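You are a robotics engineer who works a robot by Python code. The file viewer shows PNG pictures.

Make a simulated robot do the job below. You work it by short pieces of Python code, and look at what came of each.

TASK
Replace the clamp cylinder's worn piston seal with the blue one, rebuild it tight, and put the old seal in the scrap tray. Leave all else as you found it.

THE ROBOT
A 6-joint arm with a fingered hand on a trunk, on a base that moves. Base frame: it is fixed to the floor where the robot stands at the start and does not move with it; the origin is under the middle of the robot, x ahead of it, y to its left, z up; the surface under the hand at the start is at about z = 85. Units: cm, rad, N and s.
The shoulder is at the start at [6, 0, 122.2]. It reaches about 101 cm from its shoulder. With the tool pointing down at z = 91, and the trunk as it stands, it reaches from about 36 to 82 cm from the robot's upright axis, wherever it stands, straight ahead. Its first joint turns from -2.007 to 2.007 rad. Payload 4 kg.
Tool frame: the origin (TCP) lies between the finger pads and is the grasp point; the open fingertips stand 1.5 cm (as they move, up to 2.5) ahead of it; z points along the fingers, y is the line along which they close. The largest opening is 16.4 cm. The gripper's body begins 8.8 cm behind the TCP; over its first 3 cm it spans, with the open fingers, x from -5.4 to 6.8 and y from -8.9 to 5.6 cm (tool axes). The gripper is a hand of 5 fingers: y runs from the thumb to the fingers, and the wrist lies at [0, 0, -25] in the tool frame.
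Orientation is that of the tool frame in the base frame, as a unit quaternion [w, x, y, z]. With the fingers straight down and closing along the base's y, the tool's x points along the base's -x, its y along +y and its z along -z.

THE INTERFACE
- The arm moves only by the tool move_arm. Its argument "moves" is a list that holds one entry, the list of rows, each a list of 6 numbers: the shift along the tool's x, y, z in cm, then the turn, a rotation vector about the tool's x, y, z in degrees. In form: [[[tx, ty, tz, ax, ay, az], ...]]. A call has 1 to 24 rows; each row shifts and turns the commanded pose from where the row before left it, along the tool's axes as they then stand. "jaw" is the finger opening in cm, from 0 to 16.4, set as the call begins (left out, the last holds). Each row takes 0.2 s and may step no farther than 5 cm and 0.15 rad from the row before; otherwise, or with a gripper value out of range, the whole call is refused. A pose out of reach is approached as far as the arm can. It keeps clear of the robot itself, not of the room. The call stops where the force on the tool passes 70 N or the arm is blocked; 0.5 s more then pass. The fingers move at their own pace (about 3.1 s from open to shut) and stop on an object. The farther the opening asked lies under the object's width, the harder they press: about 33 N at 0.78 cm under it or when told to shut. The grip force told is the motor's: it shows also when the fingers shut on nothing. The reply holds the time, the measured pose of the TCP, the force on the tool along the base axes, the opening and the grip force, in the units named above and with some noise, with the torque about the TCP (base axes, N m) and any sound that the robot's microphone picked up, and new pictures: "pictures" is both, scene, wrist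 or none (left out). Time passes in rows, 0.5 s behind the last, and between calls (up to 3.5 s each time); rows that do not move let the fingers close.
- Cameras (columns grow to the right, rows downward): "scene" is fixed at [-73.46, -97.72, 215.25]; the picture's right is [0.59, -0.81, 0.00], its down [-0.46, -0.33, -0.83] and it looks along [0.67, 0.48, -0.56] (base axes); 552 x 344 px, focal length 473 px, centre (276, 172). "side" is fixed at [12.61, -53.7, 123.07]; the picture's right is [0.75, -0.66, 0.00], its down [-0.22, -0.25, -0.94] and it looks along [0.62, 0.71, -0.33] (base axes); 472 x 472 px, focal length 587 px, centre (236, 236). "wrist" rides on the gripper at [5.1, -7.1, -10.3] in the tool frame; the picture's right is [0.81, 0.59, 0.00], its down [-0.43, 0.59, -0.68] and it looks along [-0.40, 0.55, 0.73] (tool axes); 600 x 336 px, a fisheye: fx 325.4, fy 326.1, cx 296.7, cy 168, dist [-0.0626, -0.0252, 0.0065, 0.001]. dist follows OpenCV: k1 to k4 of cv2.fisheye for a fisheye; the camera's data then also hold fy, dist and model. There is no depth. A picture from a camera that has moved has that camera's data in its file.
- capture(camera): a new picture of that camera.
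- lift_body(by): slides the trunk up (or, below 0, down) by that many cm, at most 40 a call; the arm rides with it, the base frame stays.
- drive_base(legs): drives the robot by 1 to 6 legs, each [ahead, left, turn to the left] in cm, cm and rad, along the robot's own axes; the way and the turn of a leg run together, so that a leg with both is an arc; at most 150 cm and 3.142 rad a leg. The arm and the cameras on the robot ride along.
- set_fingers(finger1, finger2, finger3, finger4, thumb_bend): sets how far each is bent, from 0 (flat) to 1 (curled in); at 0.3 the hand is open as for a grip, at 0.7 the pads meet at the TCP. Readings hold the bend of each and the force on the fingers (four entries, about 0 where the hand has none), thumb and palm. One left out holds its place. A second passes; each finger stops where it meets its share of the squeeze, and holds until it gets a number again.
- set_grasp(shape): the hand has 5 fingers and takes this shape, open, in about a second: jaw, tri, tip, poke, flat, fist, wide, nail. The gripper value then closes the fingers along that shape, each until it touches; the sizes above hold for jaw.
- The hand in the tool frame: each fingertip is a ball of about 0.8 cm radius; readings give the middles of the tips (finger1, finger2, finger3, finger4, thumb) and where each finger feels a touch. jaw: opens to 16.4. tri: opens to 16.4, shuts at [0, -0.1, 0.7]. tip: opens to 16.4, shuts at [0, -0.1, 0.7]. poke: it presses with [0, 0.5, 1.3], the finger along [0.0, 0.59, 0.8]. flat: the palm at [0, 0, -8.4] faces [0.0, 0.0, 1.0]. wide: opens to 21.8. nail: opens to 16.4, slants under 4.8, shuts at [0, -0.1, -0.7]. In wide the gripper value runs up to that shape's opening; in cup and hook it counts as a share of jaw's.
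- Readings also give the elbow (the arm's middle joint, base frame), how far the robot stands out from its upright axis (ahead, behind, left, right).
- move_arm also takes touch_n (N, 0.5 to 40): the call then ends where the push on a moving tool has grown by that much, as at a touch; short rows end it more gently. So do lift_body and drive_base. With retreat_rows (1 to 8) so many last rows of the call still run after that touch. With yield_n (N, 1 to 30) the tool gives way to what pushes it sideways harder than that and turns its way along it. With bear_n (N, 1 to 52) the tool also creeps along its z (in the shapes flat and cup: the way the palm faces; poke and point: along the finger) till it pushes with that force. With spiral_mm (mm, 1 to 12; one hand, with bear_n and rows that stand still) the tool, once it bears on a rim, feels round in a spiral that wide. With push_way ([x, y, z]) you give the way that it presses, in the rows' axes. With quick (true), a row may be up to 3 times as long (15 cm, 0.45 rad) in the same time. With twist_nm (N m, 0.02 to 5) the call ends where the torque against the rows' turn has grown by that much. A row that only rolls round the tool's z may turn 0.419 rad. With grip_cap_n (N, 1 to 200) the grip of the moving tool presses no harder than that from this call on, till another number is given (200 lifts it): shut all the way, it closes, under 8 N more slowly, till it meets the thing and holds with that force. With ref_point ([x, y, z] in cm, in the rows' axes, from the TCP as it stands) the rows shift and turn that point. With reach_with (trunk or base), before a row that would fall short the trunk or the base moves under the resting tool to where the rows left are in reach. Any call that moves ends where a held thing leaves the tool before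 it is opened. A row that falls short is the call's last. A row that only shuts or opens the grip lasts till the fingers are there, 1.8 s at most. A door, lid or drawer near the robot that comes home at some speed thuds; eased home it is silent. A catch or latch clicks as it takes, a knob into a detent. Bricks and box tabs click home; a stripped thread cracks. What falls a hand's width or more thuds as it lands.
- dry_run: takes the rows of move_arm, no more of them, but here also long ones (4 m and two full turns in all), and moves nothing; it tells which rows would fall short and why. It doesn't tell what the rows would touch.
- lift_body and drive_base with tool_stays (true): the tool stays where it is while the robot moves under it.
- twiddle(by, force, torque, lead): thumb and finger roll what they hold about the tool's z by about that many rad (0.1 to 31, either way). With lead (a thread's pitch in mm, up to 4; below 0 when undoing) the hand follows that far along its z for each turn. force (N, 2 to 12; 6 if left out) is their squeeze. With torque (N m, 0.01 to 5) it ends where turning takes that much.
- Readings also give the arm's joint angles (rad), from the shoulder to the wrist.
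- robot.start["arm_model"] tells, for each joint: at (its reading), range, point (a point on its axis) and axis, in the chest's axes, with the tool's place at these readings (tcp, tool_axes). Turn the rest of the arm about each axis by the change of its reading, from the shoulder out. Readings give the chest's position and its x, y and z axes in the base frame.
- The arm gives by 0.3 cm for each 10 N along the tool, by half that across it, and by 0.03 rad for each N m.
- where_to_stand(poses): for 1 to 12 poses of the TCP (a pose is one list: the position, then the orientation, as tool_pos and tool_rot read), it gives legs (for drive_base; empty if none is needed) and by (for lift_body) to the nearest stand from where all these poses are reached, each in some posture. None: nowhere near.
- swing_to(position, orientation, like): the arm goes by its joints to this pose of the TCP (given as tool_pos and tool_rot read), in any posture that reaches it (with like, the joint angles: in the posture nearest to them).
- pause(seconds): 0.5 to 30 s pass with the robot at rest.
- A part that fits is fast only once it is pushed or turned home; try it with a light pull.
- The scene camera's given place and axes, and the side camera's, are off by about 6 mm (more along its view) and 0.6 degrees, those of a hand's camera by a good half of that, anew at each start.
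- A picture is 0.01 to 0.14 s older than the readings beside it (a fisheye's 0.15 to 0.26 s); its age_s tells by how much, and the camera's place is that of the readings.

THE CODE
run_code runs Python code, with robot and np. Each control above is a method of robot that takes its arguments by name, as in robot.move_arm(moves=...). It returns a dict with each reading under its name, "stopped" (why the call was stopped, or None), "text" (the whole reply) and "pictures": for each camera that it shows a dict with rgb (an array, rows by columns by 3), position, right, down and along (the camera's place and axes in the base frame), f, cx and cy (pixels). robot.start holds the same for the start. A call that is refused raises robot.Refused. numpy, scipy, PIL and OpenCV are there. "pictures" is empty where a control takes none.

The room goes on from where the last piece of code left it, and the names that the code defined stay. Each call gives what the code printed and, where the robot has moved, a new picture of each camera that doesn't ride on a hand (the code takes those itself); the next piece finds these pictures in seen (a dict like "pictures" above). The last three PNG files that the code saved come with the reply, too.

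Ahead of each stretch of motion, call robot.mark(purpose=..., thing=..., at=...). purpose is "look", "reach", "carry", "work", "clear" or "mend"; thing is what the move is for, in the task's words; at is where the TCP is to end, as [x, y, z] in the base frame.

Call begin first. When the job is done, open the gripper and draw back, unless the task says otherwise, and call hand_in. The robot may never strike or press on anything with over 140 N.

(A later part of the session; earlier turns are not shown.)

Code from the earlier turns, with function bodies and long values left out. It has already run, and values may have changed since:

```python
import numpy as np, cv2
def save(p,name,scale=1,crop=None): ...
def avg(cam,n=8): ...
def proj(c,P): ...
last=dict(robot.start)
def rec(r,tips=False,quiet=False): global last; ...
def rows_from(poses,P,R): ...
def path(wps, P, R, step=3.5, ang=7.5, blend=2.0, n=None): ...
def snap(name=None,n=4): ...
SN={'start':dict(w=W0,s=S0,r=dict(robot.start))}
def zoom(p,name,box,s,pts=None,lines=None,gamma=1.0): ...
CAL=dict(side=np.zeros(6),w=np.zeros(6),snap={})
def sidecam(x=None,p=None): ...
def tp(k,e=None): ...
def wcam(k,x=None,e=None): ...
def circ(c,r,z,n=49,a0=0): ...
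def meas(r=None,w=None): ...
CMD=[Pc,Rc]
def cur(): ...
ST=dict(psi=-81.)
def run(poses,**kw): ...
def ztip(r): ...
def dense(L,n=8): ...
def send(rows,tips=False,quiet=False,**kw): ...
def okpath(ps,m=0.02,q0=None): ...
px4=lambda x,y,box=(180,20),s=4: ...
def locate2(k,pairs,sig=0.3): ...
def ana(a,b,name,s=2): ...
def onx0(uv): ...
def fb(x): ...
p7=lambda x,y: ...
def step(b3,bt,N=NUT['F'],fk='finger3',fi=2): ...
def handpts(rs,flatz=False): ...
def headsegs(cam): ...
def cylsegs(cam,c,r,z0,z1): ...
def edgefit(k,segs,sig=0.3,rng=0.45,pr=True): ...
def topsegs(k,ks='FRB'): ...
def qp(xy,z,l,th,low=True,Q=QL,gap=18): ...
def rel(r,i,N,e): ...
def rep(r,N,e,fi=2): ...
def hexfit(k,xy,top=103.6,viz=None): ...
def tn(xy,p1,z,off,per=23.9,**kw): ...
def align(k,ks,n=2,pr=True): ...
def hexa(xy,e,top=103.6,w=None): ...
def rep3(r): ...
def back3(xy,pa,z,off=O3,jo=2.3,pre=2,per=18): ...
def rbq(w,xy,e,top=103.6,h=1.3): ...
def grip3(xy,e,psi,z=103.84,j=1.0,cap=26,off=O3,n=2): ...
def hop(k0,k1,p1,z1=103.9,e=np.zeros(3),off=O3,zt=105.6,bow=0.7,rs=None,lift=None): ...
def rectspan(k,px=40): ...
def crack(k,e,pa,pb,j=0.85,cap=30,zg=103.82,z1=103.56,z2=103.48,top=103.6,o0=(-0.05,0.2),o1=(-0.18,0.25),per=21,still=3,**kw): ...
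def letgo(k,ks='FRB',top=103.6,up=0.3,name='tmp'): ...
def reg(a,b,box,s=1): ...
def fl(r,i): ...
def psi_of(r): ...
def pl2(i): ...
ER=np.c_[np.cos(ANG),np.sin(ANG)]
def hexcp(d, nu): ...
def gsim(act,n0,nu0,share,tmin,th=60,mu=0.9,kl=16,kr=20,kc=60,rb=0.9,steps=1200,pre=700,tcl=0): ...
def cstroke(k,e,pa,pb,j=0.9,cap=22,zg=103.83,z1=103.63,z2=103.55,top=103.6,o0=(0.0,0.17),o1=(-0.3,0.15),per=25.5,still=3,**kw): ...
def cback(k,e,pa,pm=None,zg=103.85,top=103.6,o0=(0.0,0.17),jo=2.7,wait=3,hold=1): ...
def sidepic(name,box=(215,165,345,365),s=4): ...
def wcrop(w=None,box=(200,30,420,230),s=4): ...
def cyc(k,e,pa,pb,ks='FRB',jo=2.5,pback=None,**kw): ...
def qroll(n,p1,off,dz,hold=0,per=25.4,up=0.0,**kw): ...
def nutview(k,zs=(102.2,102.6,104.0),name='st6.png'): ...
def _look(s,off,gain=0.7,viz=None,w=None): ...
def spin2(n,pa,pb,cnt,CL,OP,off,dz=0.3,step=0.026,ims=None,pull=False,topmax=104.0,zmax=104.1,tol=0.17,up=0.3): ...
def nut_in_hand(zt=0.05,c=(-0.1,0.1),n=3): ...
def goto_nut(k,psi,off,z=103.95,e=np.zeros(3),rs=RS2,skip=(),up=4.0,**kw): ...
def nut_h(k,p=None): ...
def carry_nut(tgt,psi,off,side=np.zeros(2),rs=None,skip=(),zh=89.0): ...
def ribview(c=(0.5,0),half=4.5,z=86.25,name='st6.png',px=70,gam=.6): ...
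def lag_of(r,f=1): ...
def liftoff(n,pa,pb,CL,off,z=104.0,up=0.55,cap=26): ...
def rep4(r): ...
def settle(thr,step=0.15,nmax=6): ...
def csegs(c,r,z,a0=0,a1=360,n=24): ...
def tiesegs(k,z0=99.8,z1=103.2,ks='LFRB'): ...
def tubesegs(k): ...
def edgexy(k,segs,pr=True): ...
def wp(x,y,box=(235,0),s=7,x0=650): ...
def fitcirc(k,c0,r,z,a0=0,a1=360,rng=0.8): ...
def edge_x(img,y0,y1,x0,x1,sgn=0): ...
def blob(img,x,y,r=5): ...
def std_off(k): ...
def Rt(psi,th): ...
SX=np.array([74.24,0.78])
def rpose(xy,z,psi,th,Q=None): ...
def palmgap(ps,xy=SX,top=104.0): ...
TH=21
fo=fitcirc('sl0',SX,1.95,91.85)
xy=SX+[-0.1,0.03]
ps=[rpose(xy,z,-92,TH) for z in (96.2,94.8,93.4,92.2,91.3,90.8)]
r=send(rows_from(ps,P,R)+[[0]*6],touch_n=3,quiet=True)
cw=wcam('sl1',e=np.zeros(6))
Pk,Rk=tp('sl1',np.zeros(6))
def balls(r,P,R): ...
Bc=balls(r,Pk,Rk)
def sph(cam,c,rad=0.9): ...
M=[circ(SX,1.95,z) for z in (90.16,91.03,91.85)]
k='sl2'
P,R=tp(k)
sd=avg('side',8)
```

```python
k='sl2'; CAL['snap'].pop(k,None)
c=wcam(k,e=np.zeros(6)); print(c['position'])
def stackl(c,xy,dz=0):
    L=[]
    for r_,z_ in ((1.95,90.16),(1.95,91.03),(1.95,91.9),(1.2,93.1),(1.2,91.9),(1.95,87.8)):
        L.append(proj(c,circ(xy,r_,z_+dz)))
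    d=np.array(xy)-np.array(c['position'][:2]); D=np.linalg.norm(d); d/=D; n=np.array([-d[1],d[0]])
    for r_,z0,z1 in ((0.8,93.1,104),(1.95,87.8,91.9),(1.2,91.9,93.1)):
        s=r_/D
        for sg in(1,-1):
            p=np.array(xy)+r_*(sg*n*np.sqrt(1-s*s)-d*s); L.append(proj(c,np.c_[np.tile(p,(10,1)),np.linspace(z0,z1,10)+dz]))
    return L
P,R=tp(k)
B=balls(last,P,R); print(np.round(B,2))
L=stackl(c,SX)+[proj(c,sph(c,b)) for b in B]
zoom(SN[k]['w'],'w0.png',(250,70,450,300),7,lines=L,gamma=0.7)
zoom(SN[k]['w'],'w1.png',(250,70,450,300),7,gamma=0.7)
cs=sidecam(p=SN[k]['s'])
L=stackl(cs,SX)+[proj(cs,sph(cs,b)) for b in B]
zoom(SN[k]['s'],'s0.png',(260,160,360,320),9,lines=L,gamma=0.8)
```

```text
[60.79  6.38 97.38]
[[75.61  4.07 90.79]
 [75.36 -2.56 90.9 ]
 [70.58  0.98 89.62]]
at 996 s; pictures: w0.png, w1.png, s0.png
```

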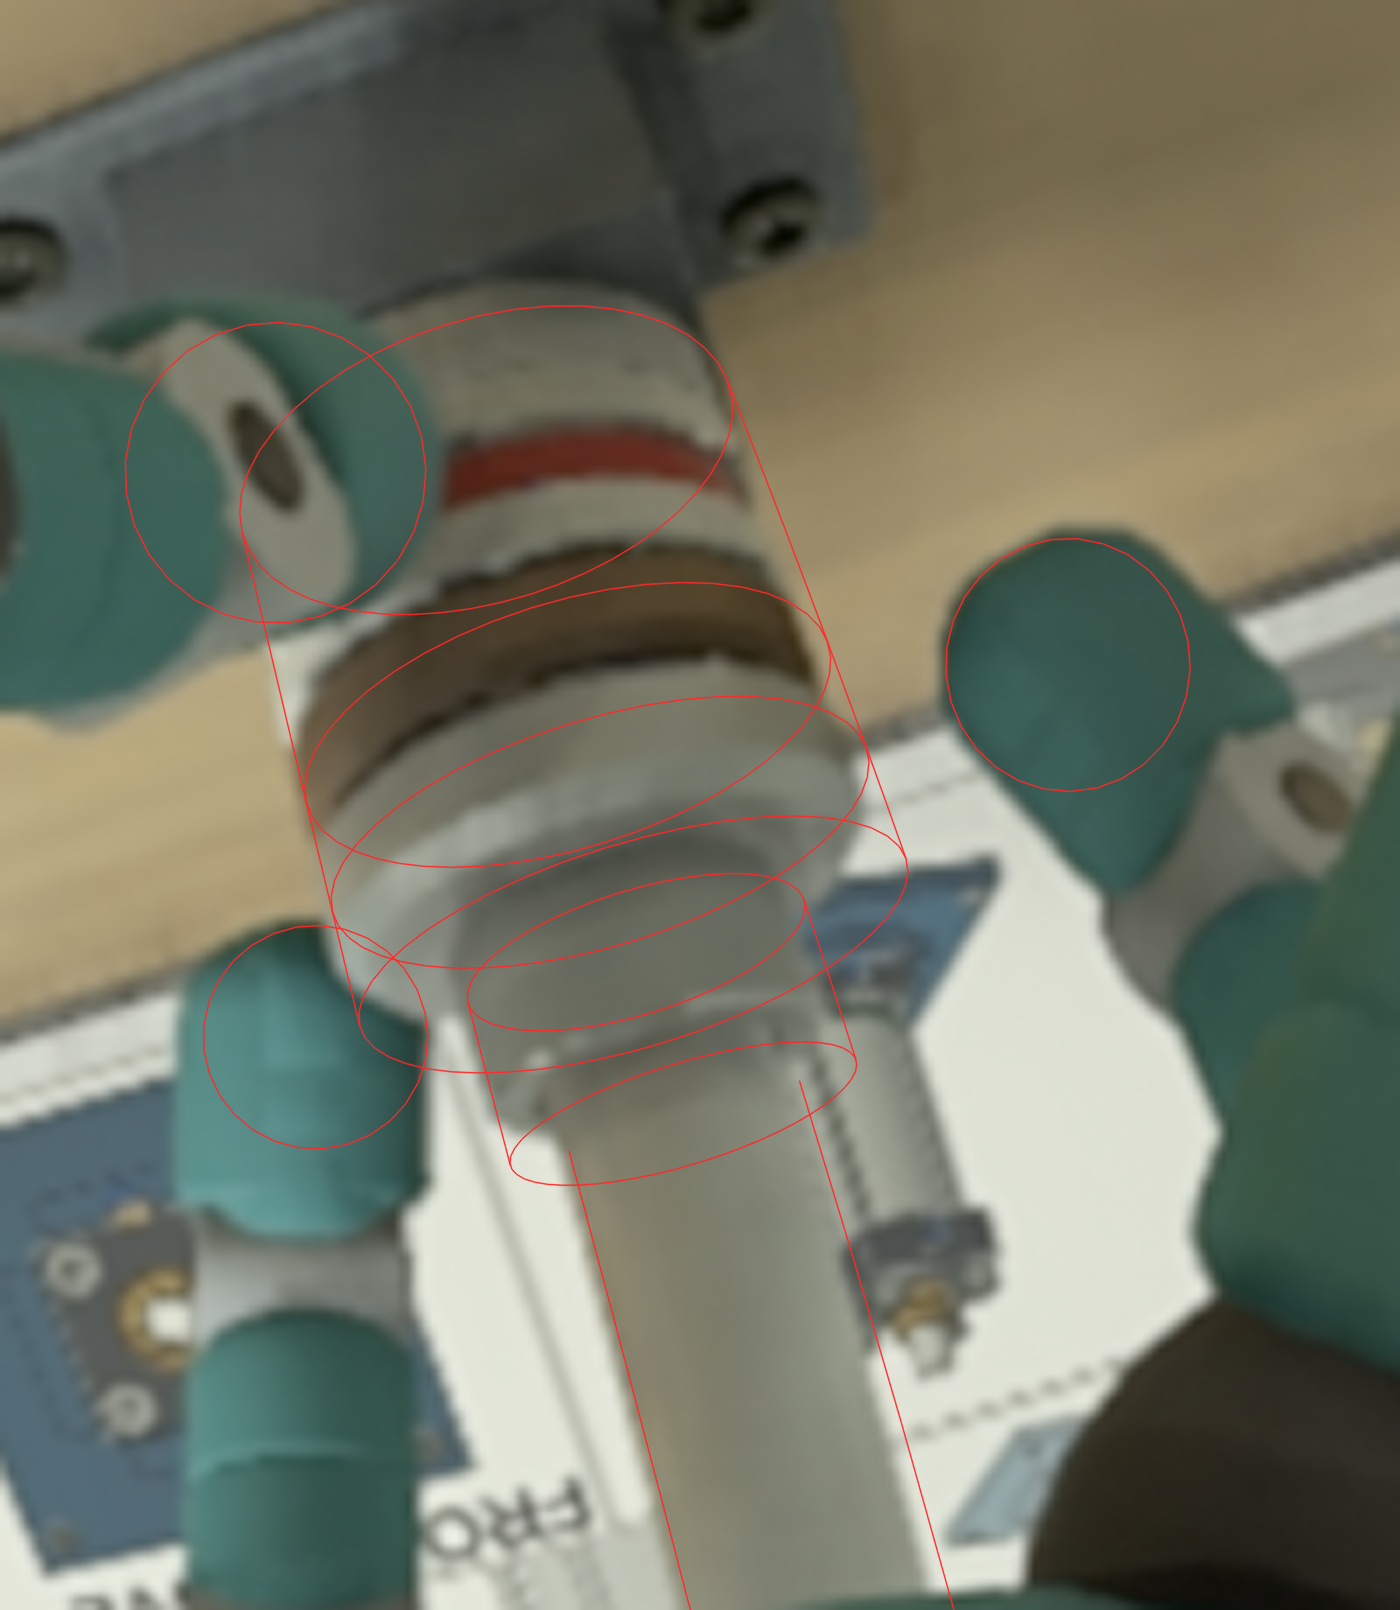

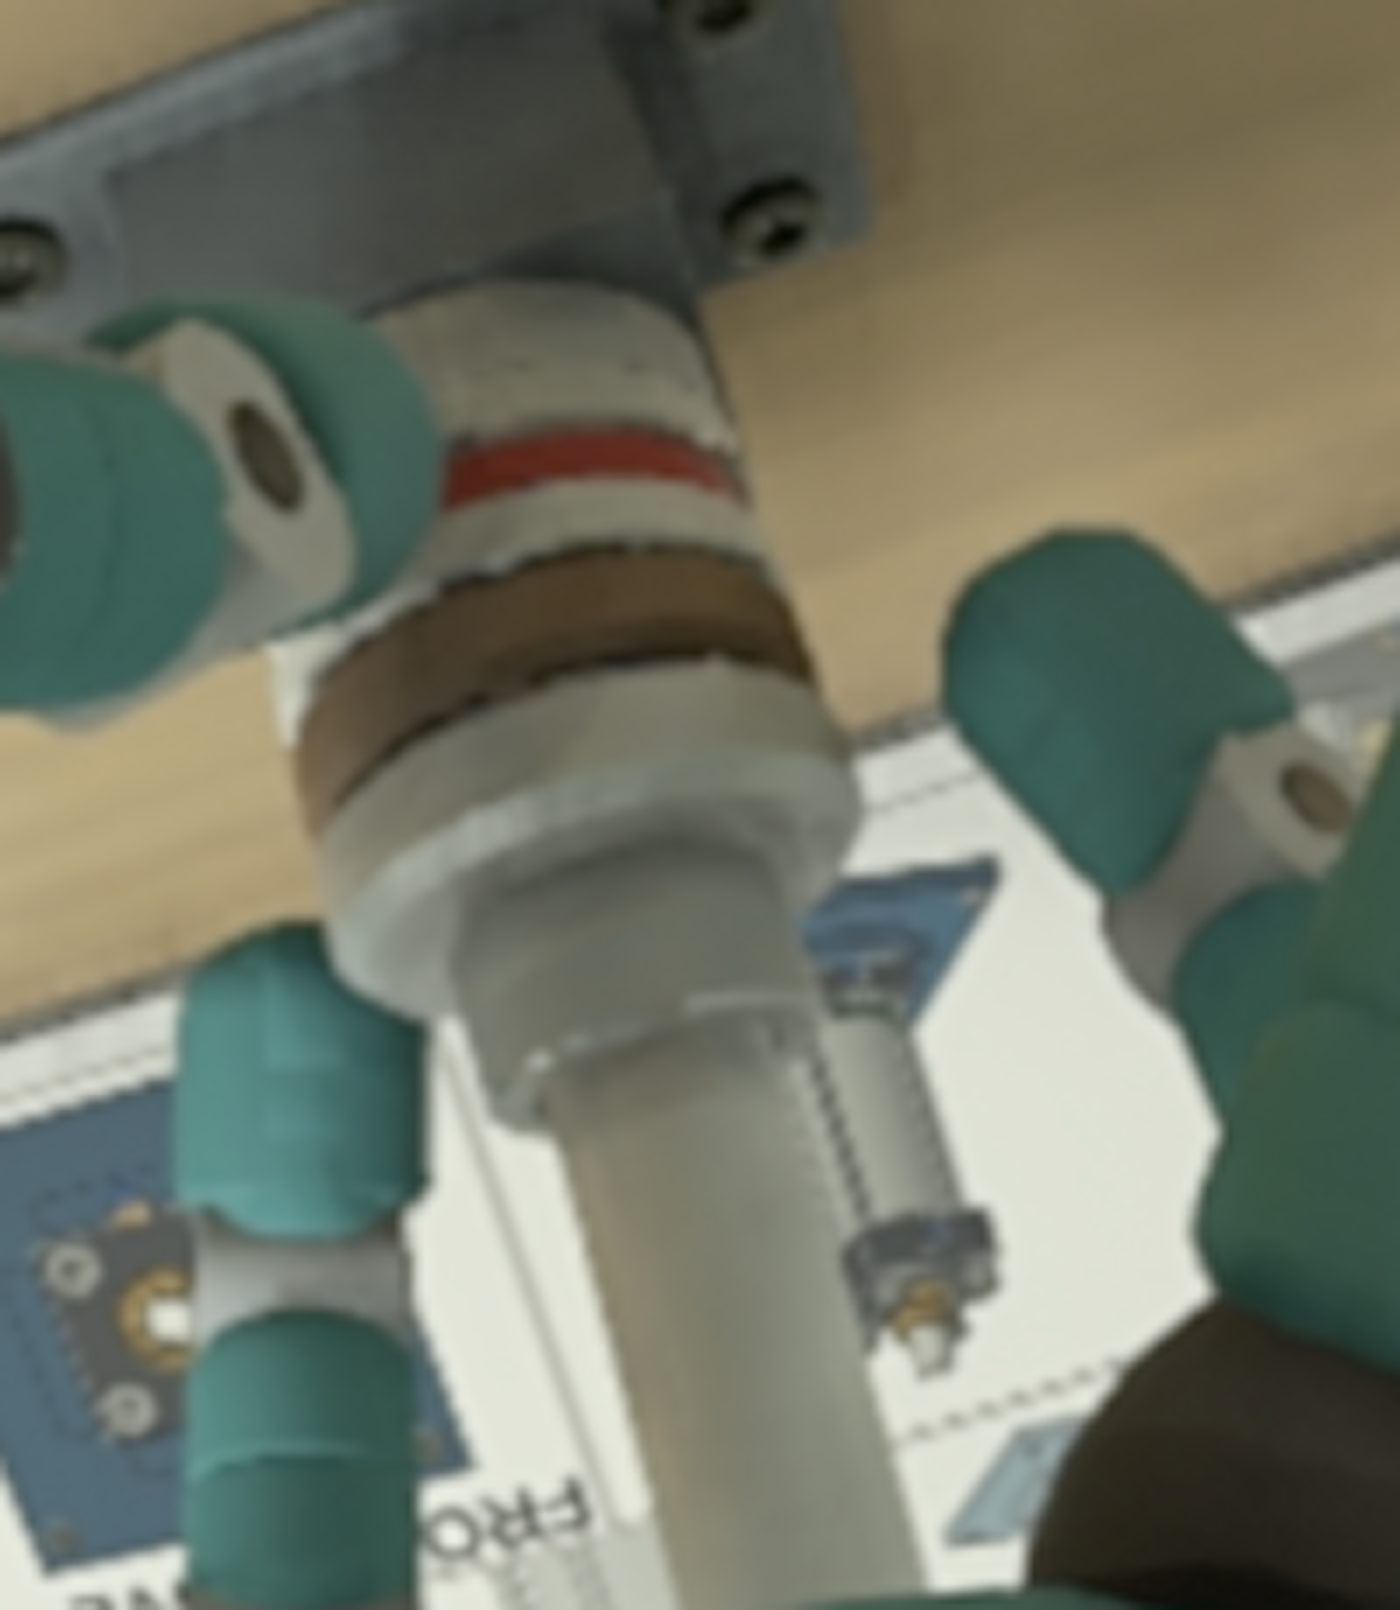

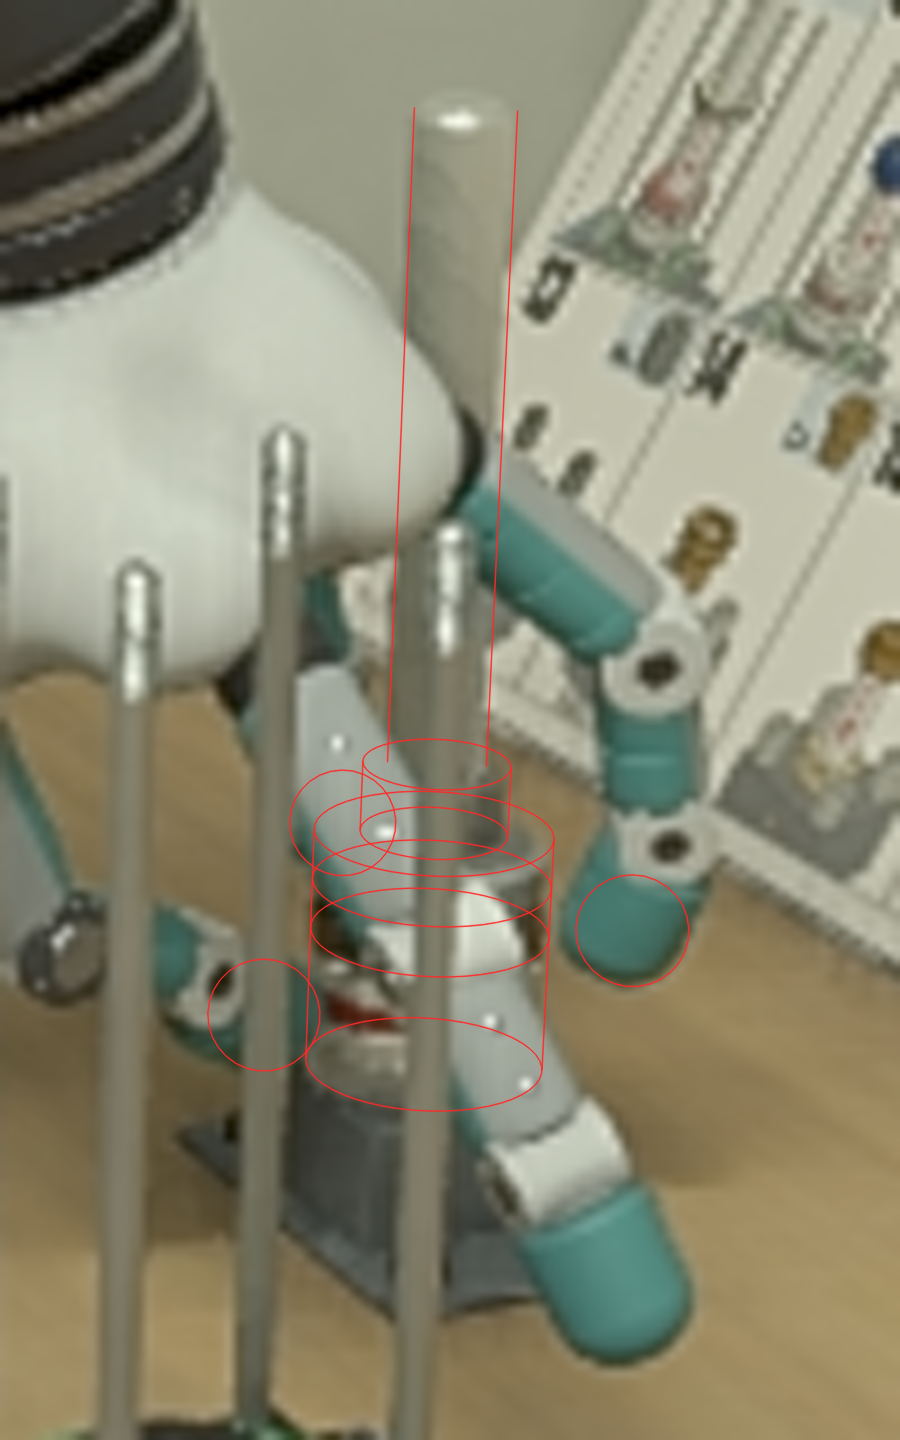

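```python
from scipy.optimize import least_squares
def dpoly(p,L):
    a=L[:-1];b=L[1:];t=np.clip(((p-a)*(b-a)).sum(1)/np.maximum(((b-a)**2).sum(1),1e-9),0,1); q=a+(b-a)*t[:,None]; d=np.linalg.norm(p-q,axis=1); i=d.argmin(); e=(b-a)[i]; return d[i]*np.sign(e[0]*(p-q[i])[1]-e[1]*(p-q[i])[0])
def sil(c,xy,r_,z0,z1,sg):
    d=np.array(xy)-np.array(c['position'][:2]); D=np.linalg.norm(d); d/=D; n=np.array([-d[1],d[0]]); s=r_/D
    p=np.array(xy)+r_*(sg*n*np.sqrt(1-s*s)-d*s); return proj(c,np.c_[np.tile(p,(20,1)),np.linspace(z0,z1,20)])
Z=lambda pts,o=(250,70),s=7:np.array(pts,float)/s+np.array(o)
obs=[(('c',1.95,90.16),Z([(340,655),(450,578),(550,550),(650,541),(740,553)])),
(('c',1.95,91.03),Z([(345,795),(450,715),(550,678),(650,660),(740,660),(805,683)])),
(('c',1.95,91.9),Z([(400,880),(500,820),(600,790),(345,975),(400,1015),(850,850)])),
(('c',1.95,87.8),Z([(400,305),(500,281),(600,283),(680,310)])),
(('c',1.2,93.1),Z([(540,1058),(600,1028),(700,1000),(780,1002),(510,1125)])),
(('s',1.95,88,92),Z([(322,900),(298,760),(272,660),(856,780),(810,670),(745,480)])),
(('s',0.8,93,104),Z([(560,1150),(688,1600),(805,1080),(930,1595)]))]
def res(x):
    xy=SX+x[:2]; out=[]
    for (t,*a),pts in obs:
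        for p in pts:
            if t=='c': out.append(dpoly(p,proj(c,circ(xy,a[0]+(x[3] if a[0]>1.5 else 0),a[1]+x[2],200))))
            else: out.append(min((dpoly(p,sil(c,xy,a[0]+(x[3] if a[0]>1.5 else 0),a[1],a[2],sg)) for sg in(1,-1)),key=abs))
    return np.r_[out,x[3]/0.03,x[:2]/0.3]
s=least_squares(res,np.array([0,0,-0.3,0])); print(s.x.round(2),res(s.x).round(1))
L=stackl(c,SX+s.x[:2],s.x[2])
zoom(SN[k]['w'],'w0.png',(250,70,450,300),6,lines=L,gamma=0.7)
print(last['tool_pos'],meas()[0],CMD[0])
```

```text
[ 0.1  -0.12 -0.45 -0.04] [ 0.2  1.3  0.7  0.3  0.5 -0.4  0.1 -0.2 -0.6 -0.7 -0.9  0.5  0.9  0.2  0.  -0.2 -2.2 -0.3 -0.4 -0.1  1.3 -0.7 -0.5 -0.7 -2.  -0.6  0.7 -0.6 -0.2  0.3  1.1
  0.3 -0.2 -1.5 -2.5  0.9 -1.3  0.3 -0.4]
[70.9, 0.87, 89.95] [70.9   0.93 89.88] [70.97  0.92 89.99]
at 996 s; pictures: w0.png
```

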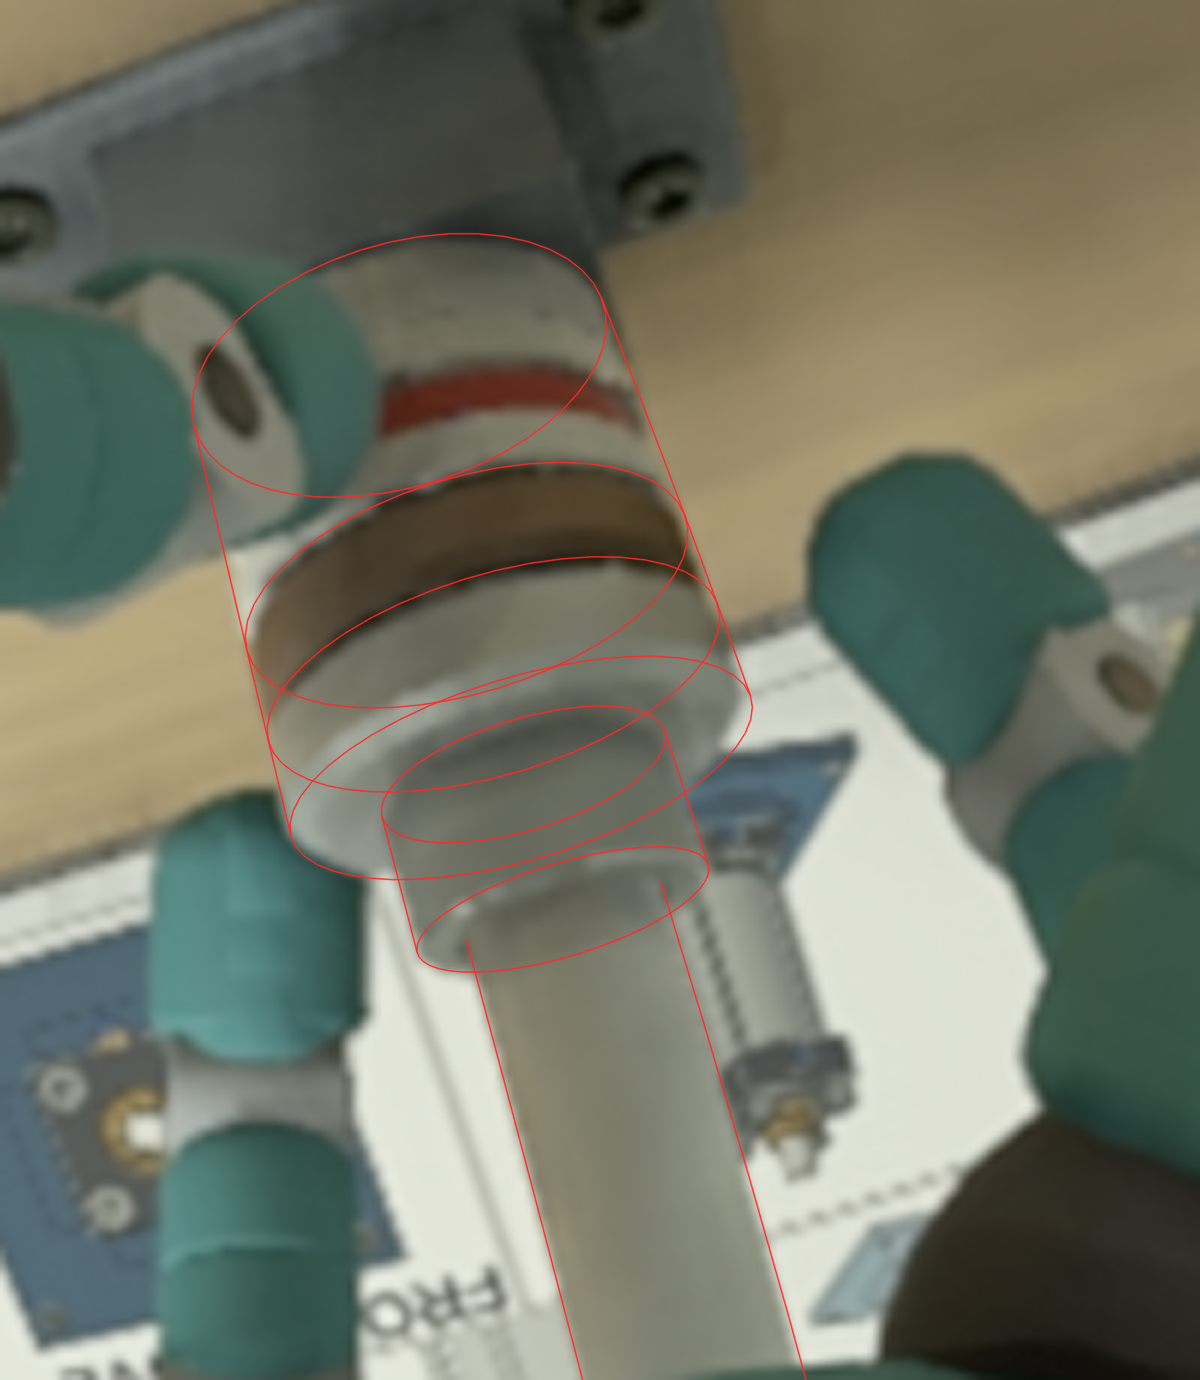

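```python
robot.mark(purpose='reach',thing='worn piston seal',at=[float(x) for x in CMD[0]])
r=rec(robot.set_fingers(finger2=.53,finger3=.53,thumb_bend=.82),quiet=True); rep4(r); print(r.get('finger bends'),[k for k in r])
snap('sl3',n=6); k='sl3'; P,R=tp(k); B=balls(last,P,R); print(np.round(B,2))
c=wcam(k); 
zoom(SN[k]['w'],'w0.png',(250,70,450,300),6,lines=[proj(c,sph(c,b)) for b in B],gamma=0.7)
zoom(SN[k]['s'],'s0.png',(260,160,360,320),7,gamma=0.8)
```

```text
t 997.2 P [70.91, 0.83, 90.0] w 10.63 F [0.2, -2.2, 0.6] mF [0.09, -0.54, 0.35] M [0.03, 0.01, -0.03] ff [0.1, 0.9, 1.8, 0.0, 0.1] tips [[2.58, 3.48, 0.73], [-2.47, 3.29, 0.74], [-0.02, 0.99, -0.71]]  
None ['stopped', 'text', 'time_s', 'tool_pos', 'tool_rot', 'force', 'mean force', 'moment', 'grip_width', 'grasp_force', 'shape', 'bend', 'finger forces', 'fingertips', 'touch', 'joint angles', 'elbow', 'trunk travel left (down, up)', 'robot x, y, heading', 'stands out', 'chest position', 'chest axes', 'pictures']
[[74.71  3.49 90.56]
 [74.34 -1.87 90.49]
 [71.31  0.85 90.84]]
at 997 s; pictures: scene, side, w0.png, s0.png
```

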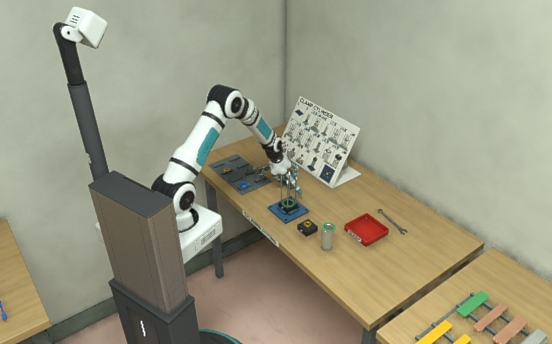

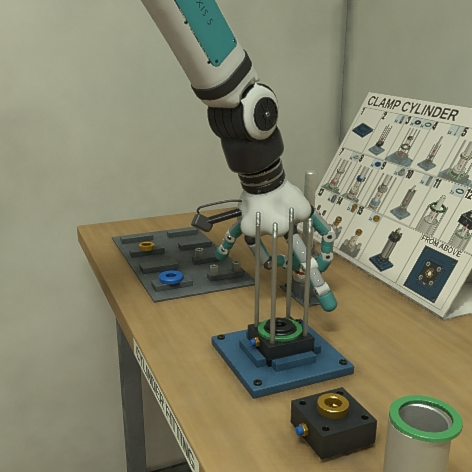

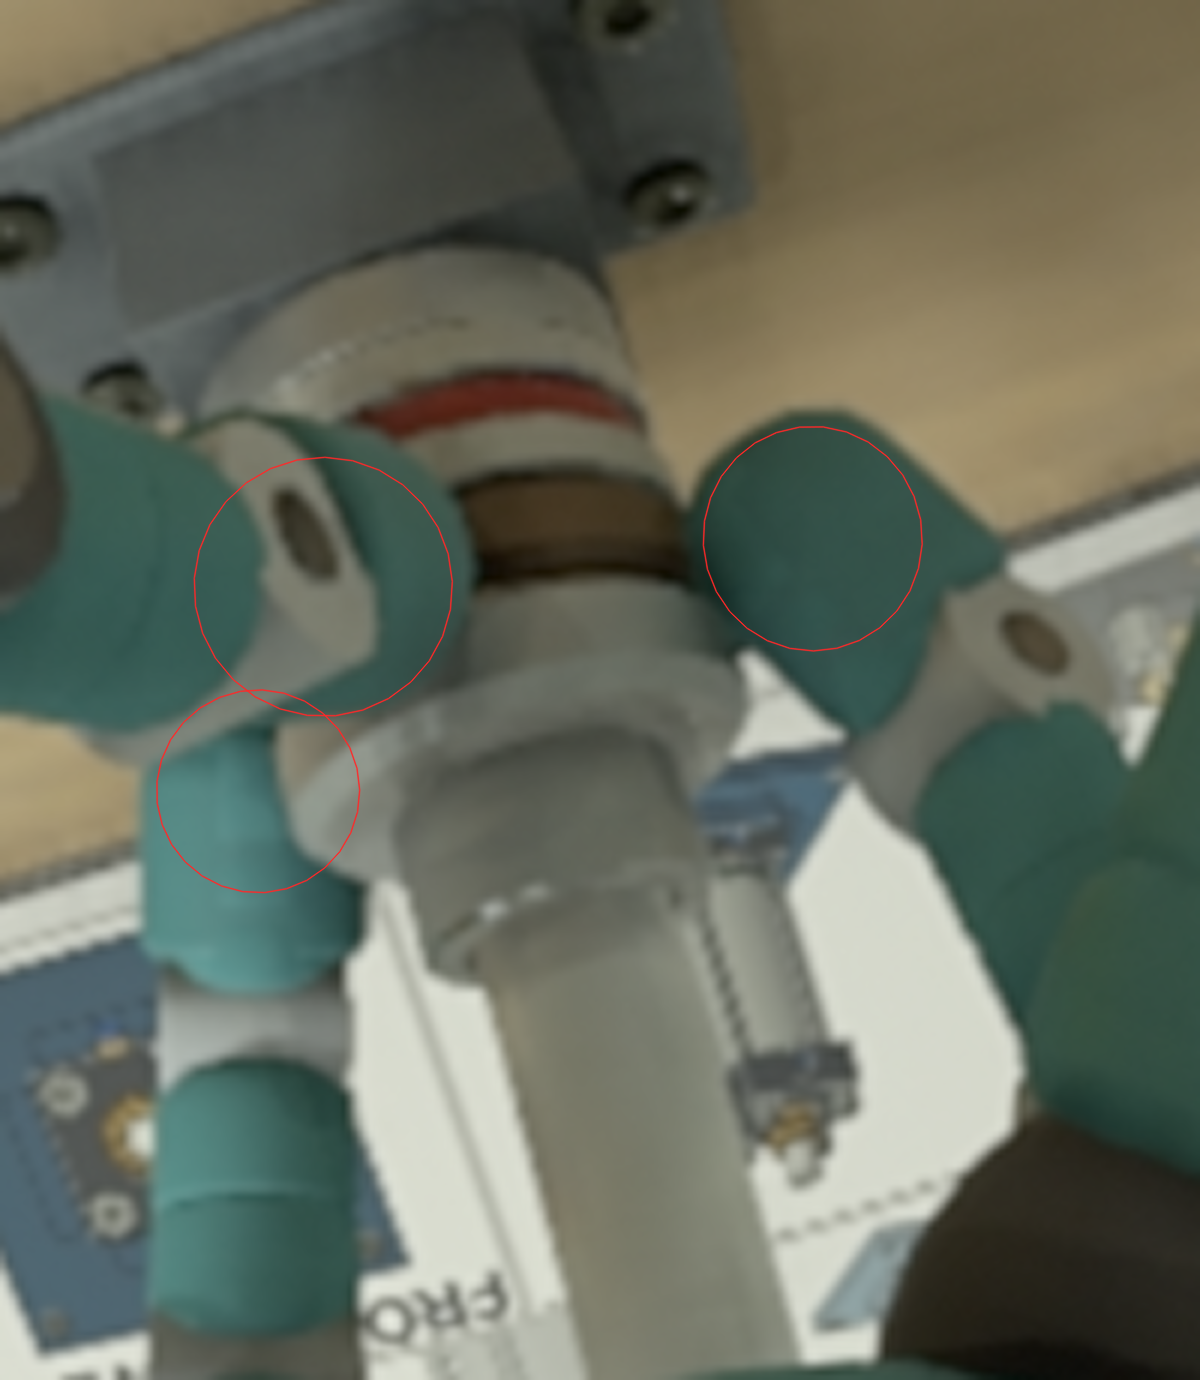

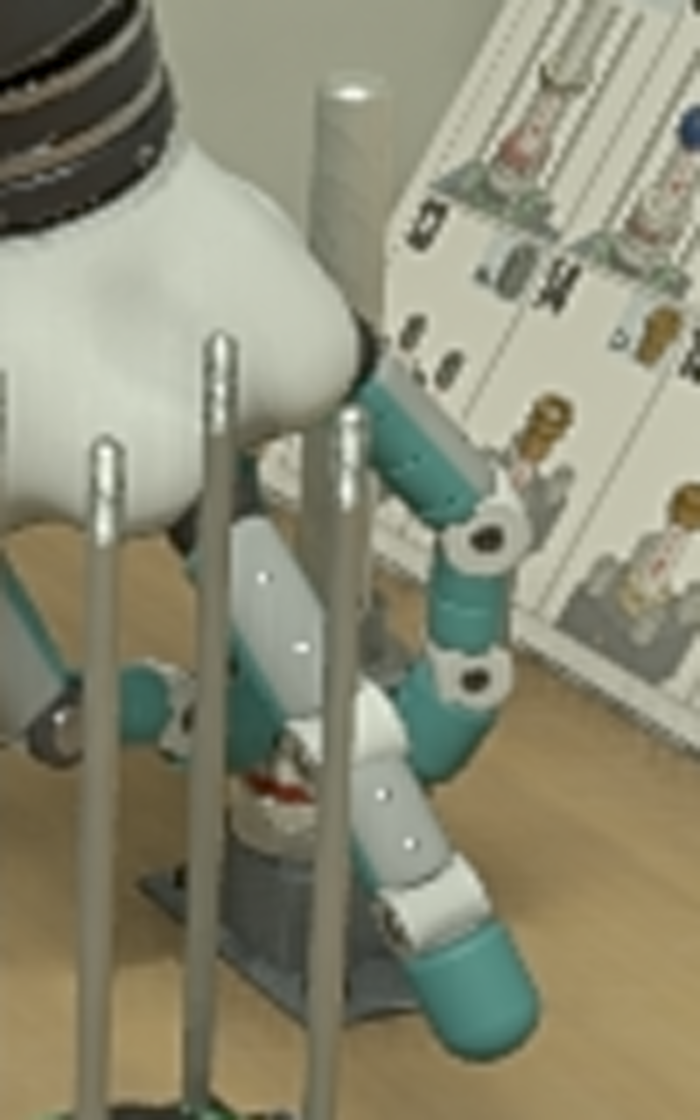

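```python
print(last['touch'],last['bend'])
r=rec(robot.pause(seconds=0.5),quiet=True); rep4(r); print(r['touch'],r['bend'])
P,R=tp('sl3')
for t in r['touch']:
    if t is not None and len(t)==3: print((P+R@np.array(t)).round(2))
```

```text
[None, [1.89, 3.48, 0.62], [-1.78, 3.26, 0.57], None, None] [0.0, 0.53, 0.54, 0.0, 0.82]
t 997.7 P [70.89, 0.86, 89.97] w 10.63 F [-0.9, -0.4, -1.3] mF [0.25, -0.52, 0.29] M [0.03, 0.01, -0.02] ff [0.0, 1.8, 1.9, 0.1, 0.1] tips [[2.44, 3.53, 0.6], [-2.46, 3.49, 0.62], [-0.02, 0.99, -0.71]]  
[None, [1.94, 3.49, 0.58], [-1.82, 3.51, 0.61], None, None] [0.0, 0.53, 0.53, 0.0, 0.82]
[74.43  2.7  90.63]
[74.32 -1.06 90.61]
at 998 s; pictures: scene, side
```

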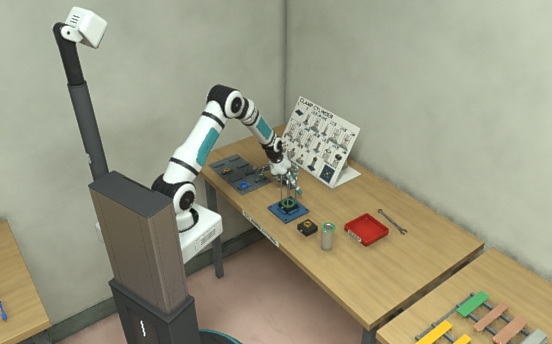

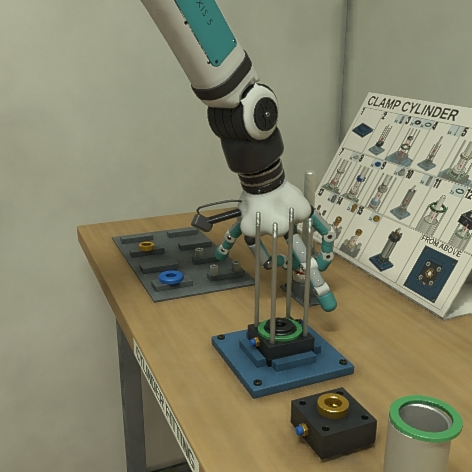

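```python
P,R=cur()
for dx in (0,0.2,0.35,0.5):
    print(dx,palmgap([(P+[dx,0,-0.2],R)],xy=SX+[0.08,-0.05]))
c=wcam('sl3'); P,R=tp('sl3')
T=[P+R@np.array(t) for t in last['touch'] if t is not None]
print(proj(c,T)); 
L=stackl(c,SX+s.x[:2],s.x[2])
zoom(SN['sl3']['w'],'w0.png',(270,100,420,250),8,pts=proj(c,T),lines=L[:2],gamma=0.7)
w=SN['sl3']['w']; zoom(w,'w1.png',(0,0,600,336),3,gamma=0.8)
```

```text
0 0.47
0.2 0.28
0.35 0.16
0.5 0.04
[[369.84 166.45]
 [305.63 197.74]]
at 998 s; pictures: w0.png, w1.png
```

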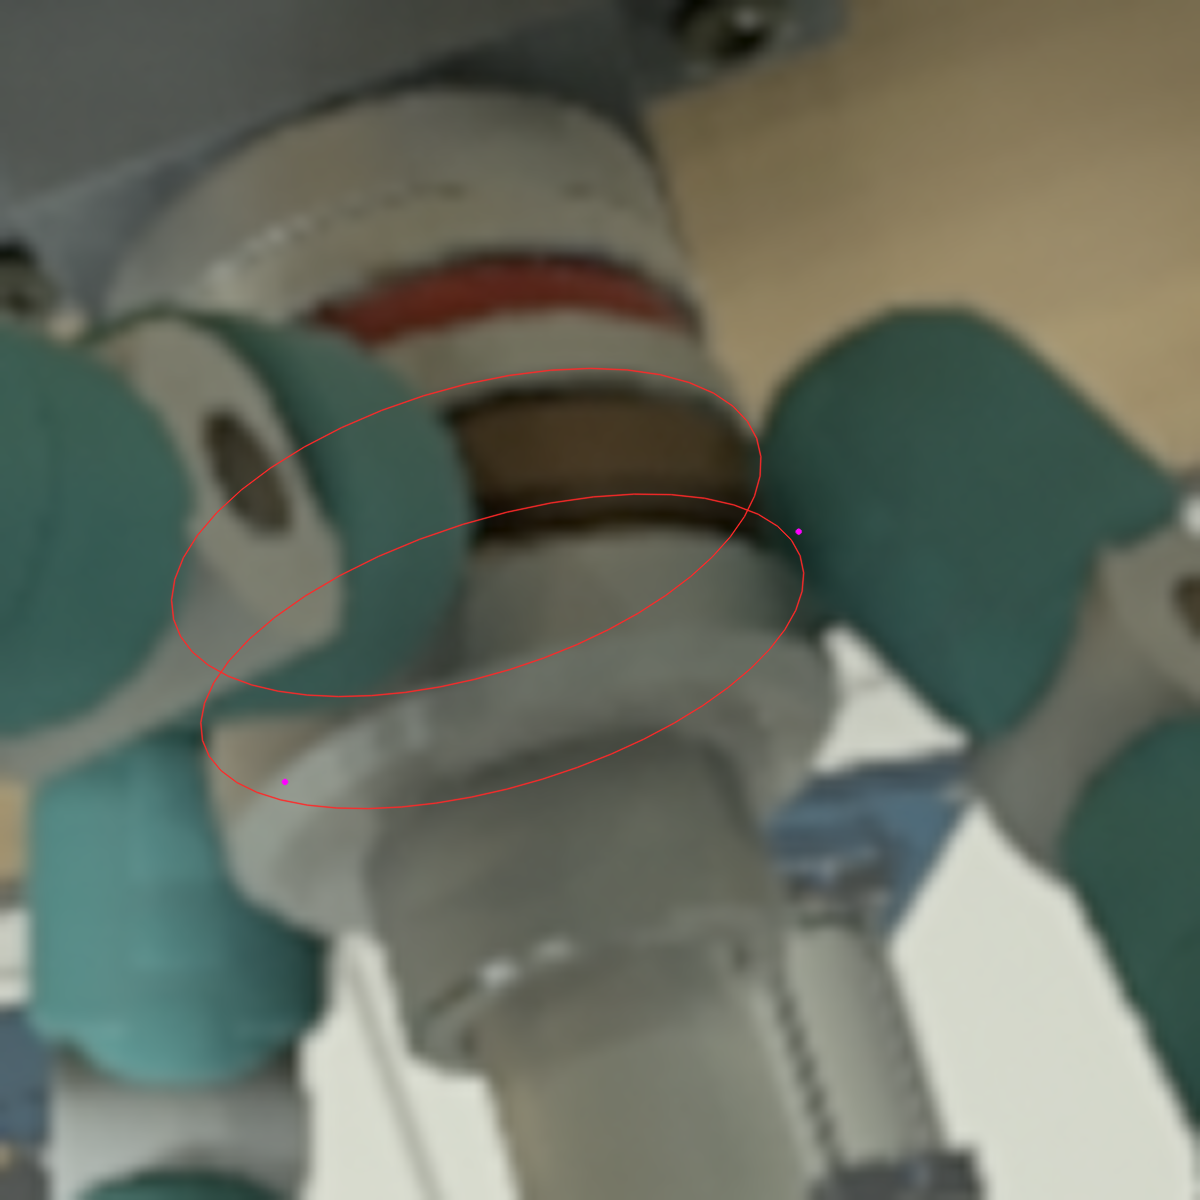

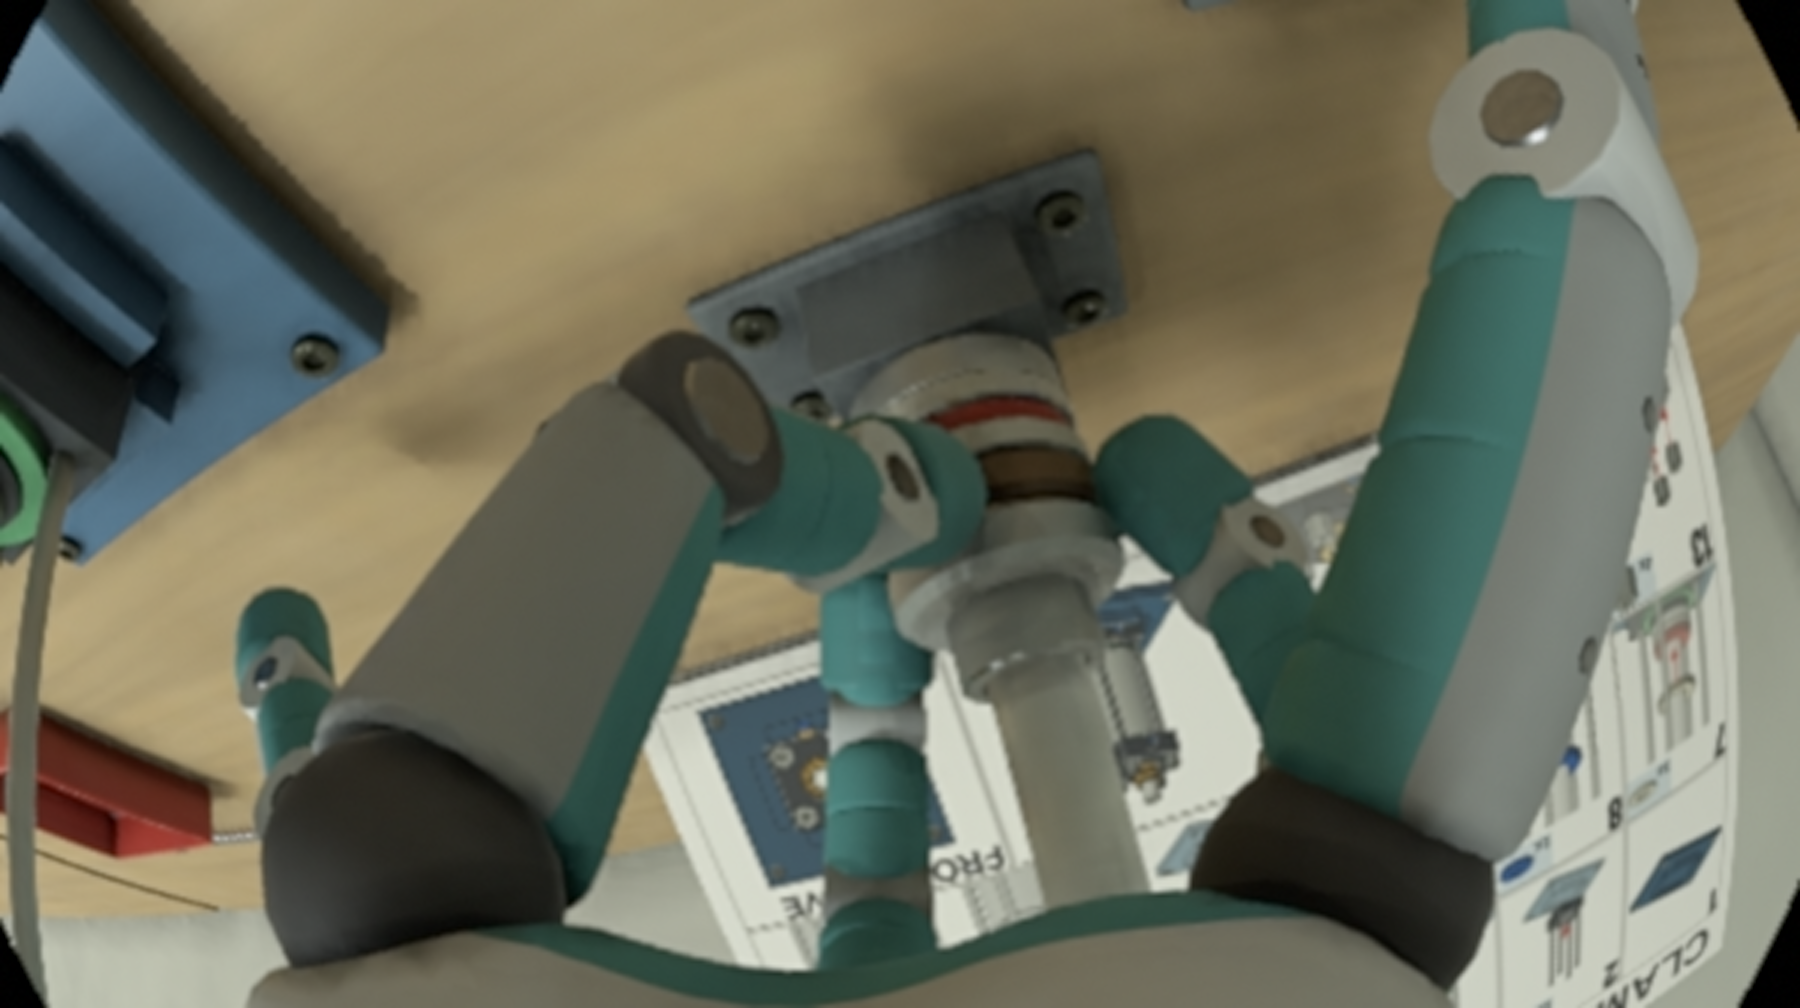

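```python
r=rec(robot.set_fingers(finger2=.51,finger3=.51,thumb_bend=.795),quiet=True); rep4(r)
P,R=cur(); Qc=np.array([0,3.5,0.6]); C0=P+R@Qc; print(C0)
R1=Rt(-92,23); P1=C0+[0.35,-0.03,-0.1]-R1@Qc; print(palmgap([(P1,R1)],xy=SX+[0.08,-0.05]))
r=run(path([(P1,R1)],P,R,n=2),quiet=True); rep4(r)
r=rec(robot.set_fingers(finger2=.545,finger3=.545,thumb_bend=.83),quiet=True); rep4(r); print(r['touch'],r['bend'])
snap('sl4',n=6); k='sl4'; P,R=tp(k); c=wcam(k)
T=[P+R@np.array(t) for t in last['touch'] if t is not None]; print(np.round(T,2))
zoom(SN[k]['w'],'w0.png',(270,100,420,250),8,pts=proj(c,T),gamma=0.7)
```

```text
t 998.6 P [70.92, 0.86, 90.0] w 10.52 F [-0.1, 0.1, 0.9] mF [-0.29, -0.25, 0.09] M [0.02, 0.02, 0.0] ff [0.0, 0.0, 0.0, 0.0, 0.1] tips [[2.79, 3.82, 0.59], [-2.75, 3.82, 0.61], [0.02, 0.58, -0.2]]  
[74.45  0.8  90.68]
0.47
t 999.5 P [71.19, 0.96, 89.66] w 10.51 F [-0.2, 1.0, 0.0] mF None M [-0.02, 0.01, -0.01] ff [0.1, 0.0, 0.0, 0.1, 0.6] tips [[2.79, 3.82, 0.59], [-2.75, 3.82, 0.61], [0.02, 0.58, -0.2]]  
t 1000.5 P [71.16, 0.95, 89.66] w 10.68 F [-1.0, 0.6, -0.4] mF [-1.24, -0.26, 0.33] M [0.01, -0.02, 0.02] ff [0.0, 2.7, 2.8, 0.0, 2.2] tips [[2.26, 3.02, 0.75], [-2.36, 3.02, 0.72], [-0.03, 1.15, -0.68]]  
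[None, [1.95, 3.06, 0.68], [-1.8, 3.13, 0.61], None, [-0.03, 1.63, -0.57]] [0.0, 0.55, 0.55, 0.0, 0.8]
[[74.39  2.88 90.31]
 [74.3  -0.87 90.41]
 [72.52  0.96 90.91]]
at 1001 s; pictures: scene, side, w0.png
```

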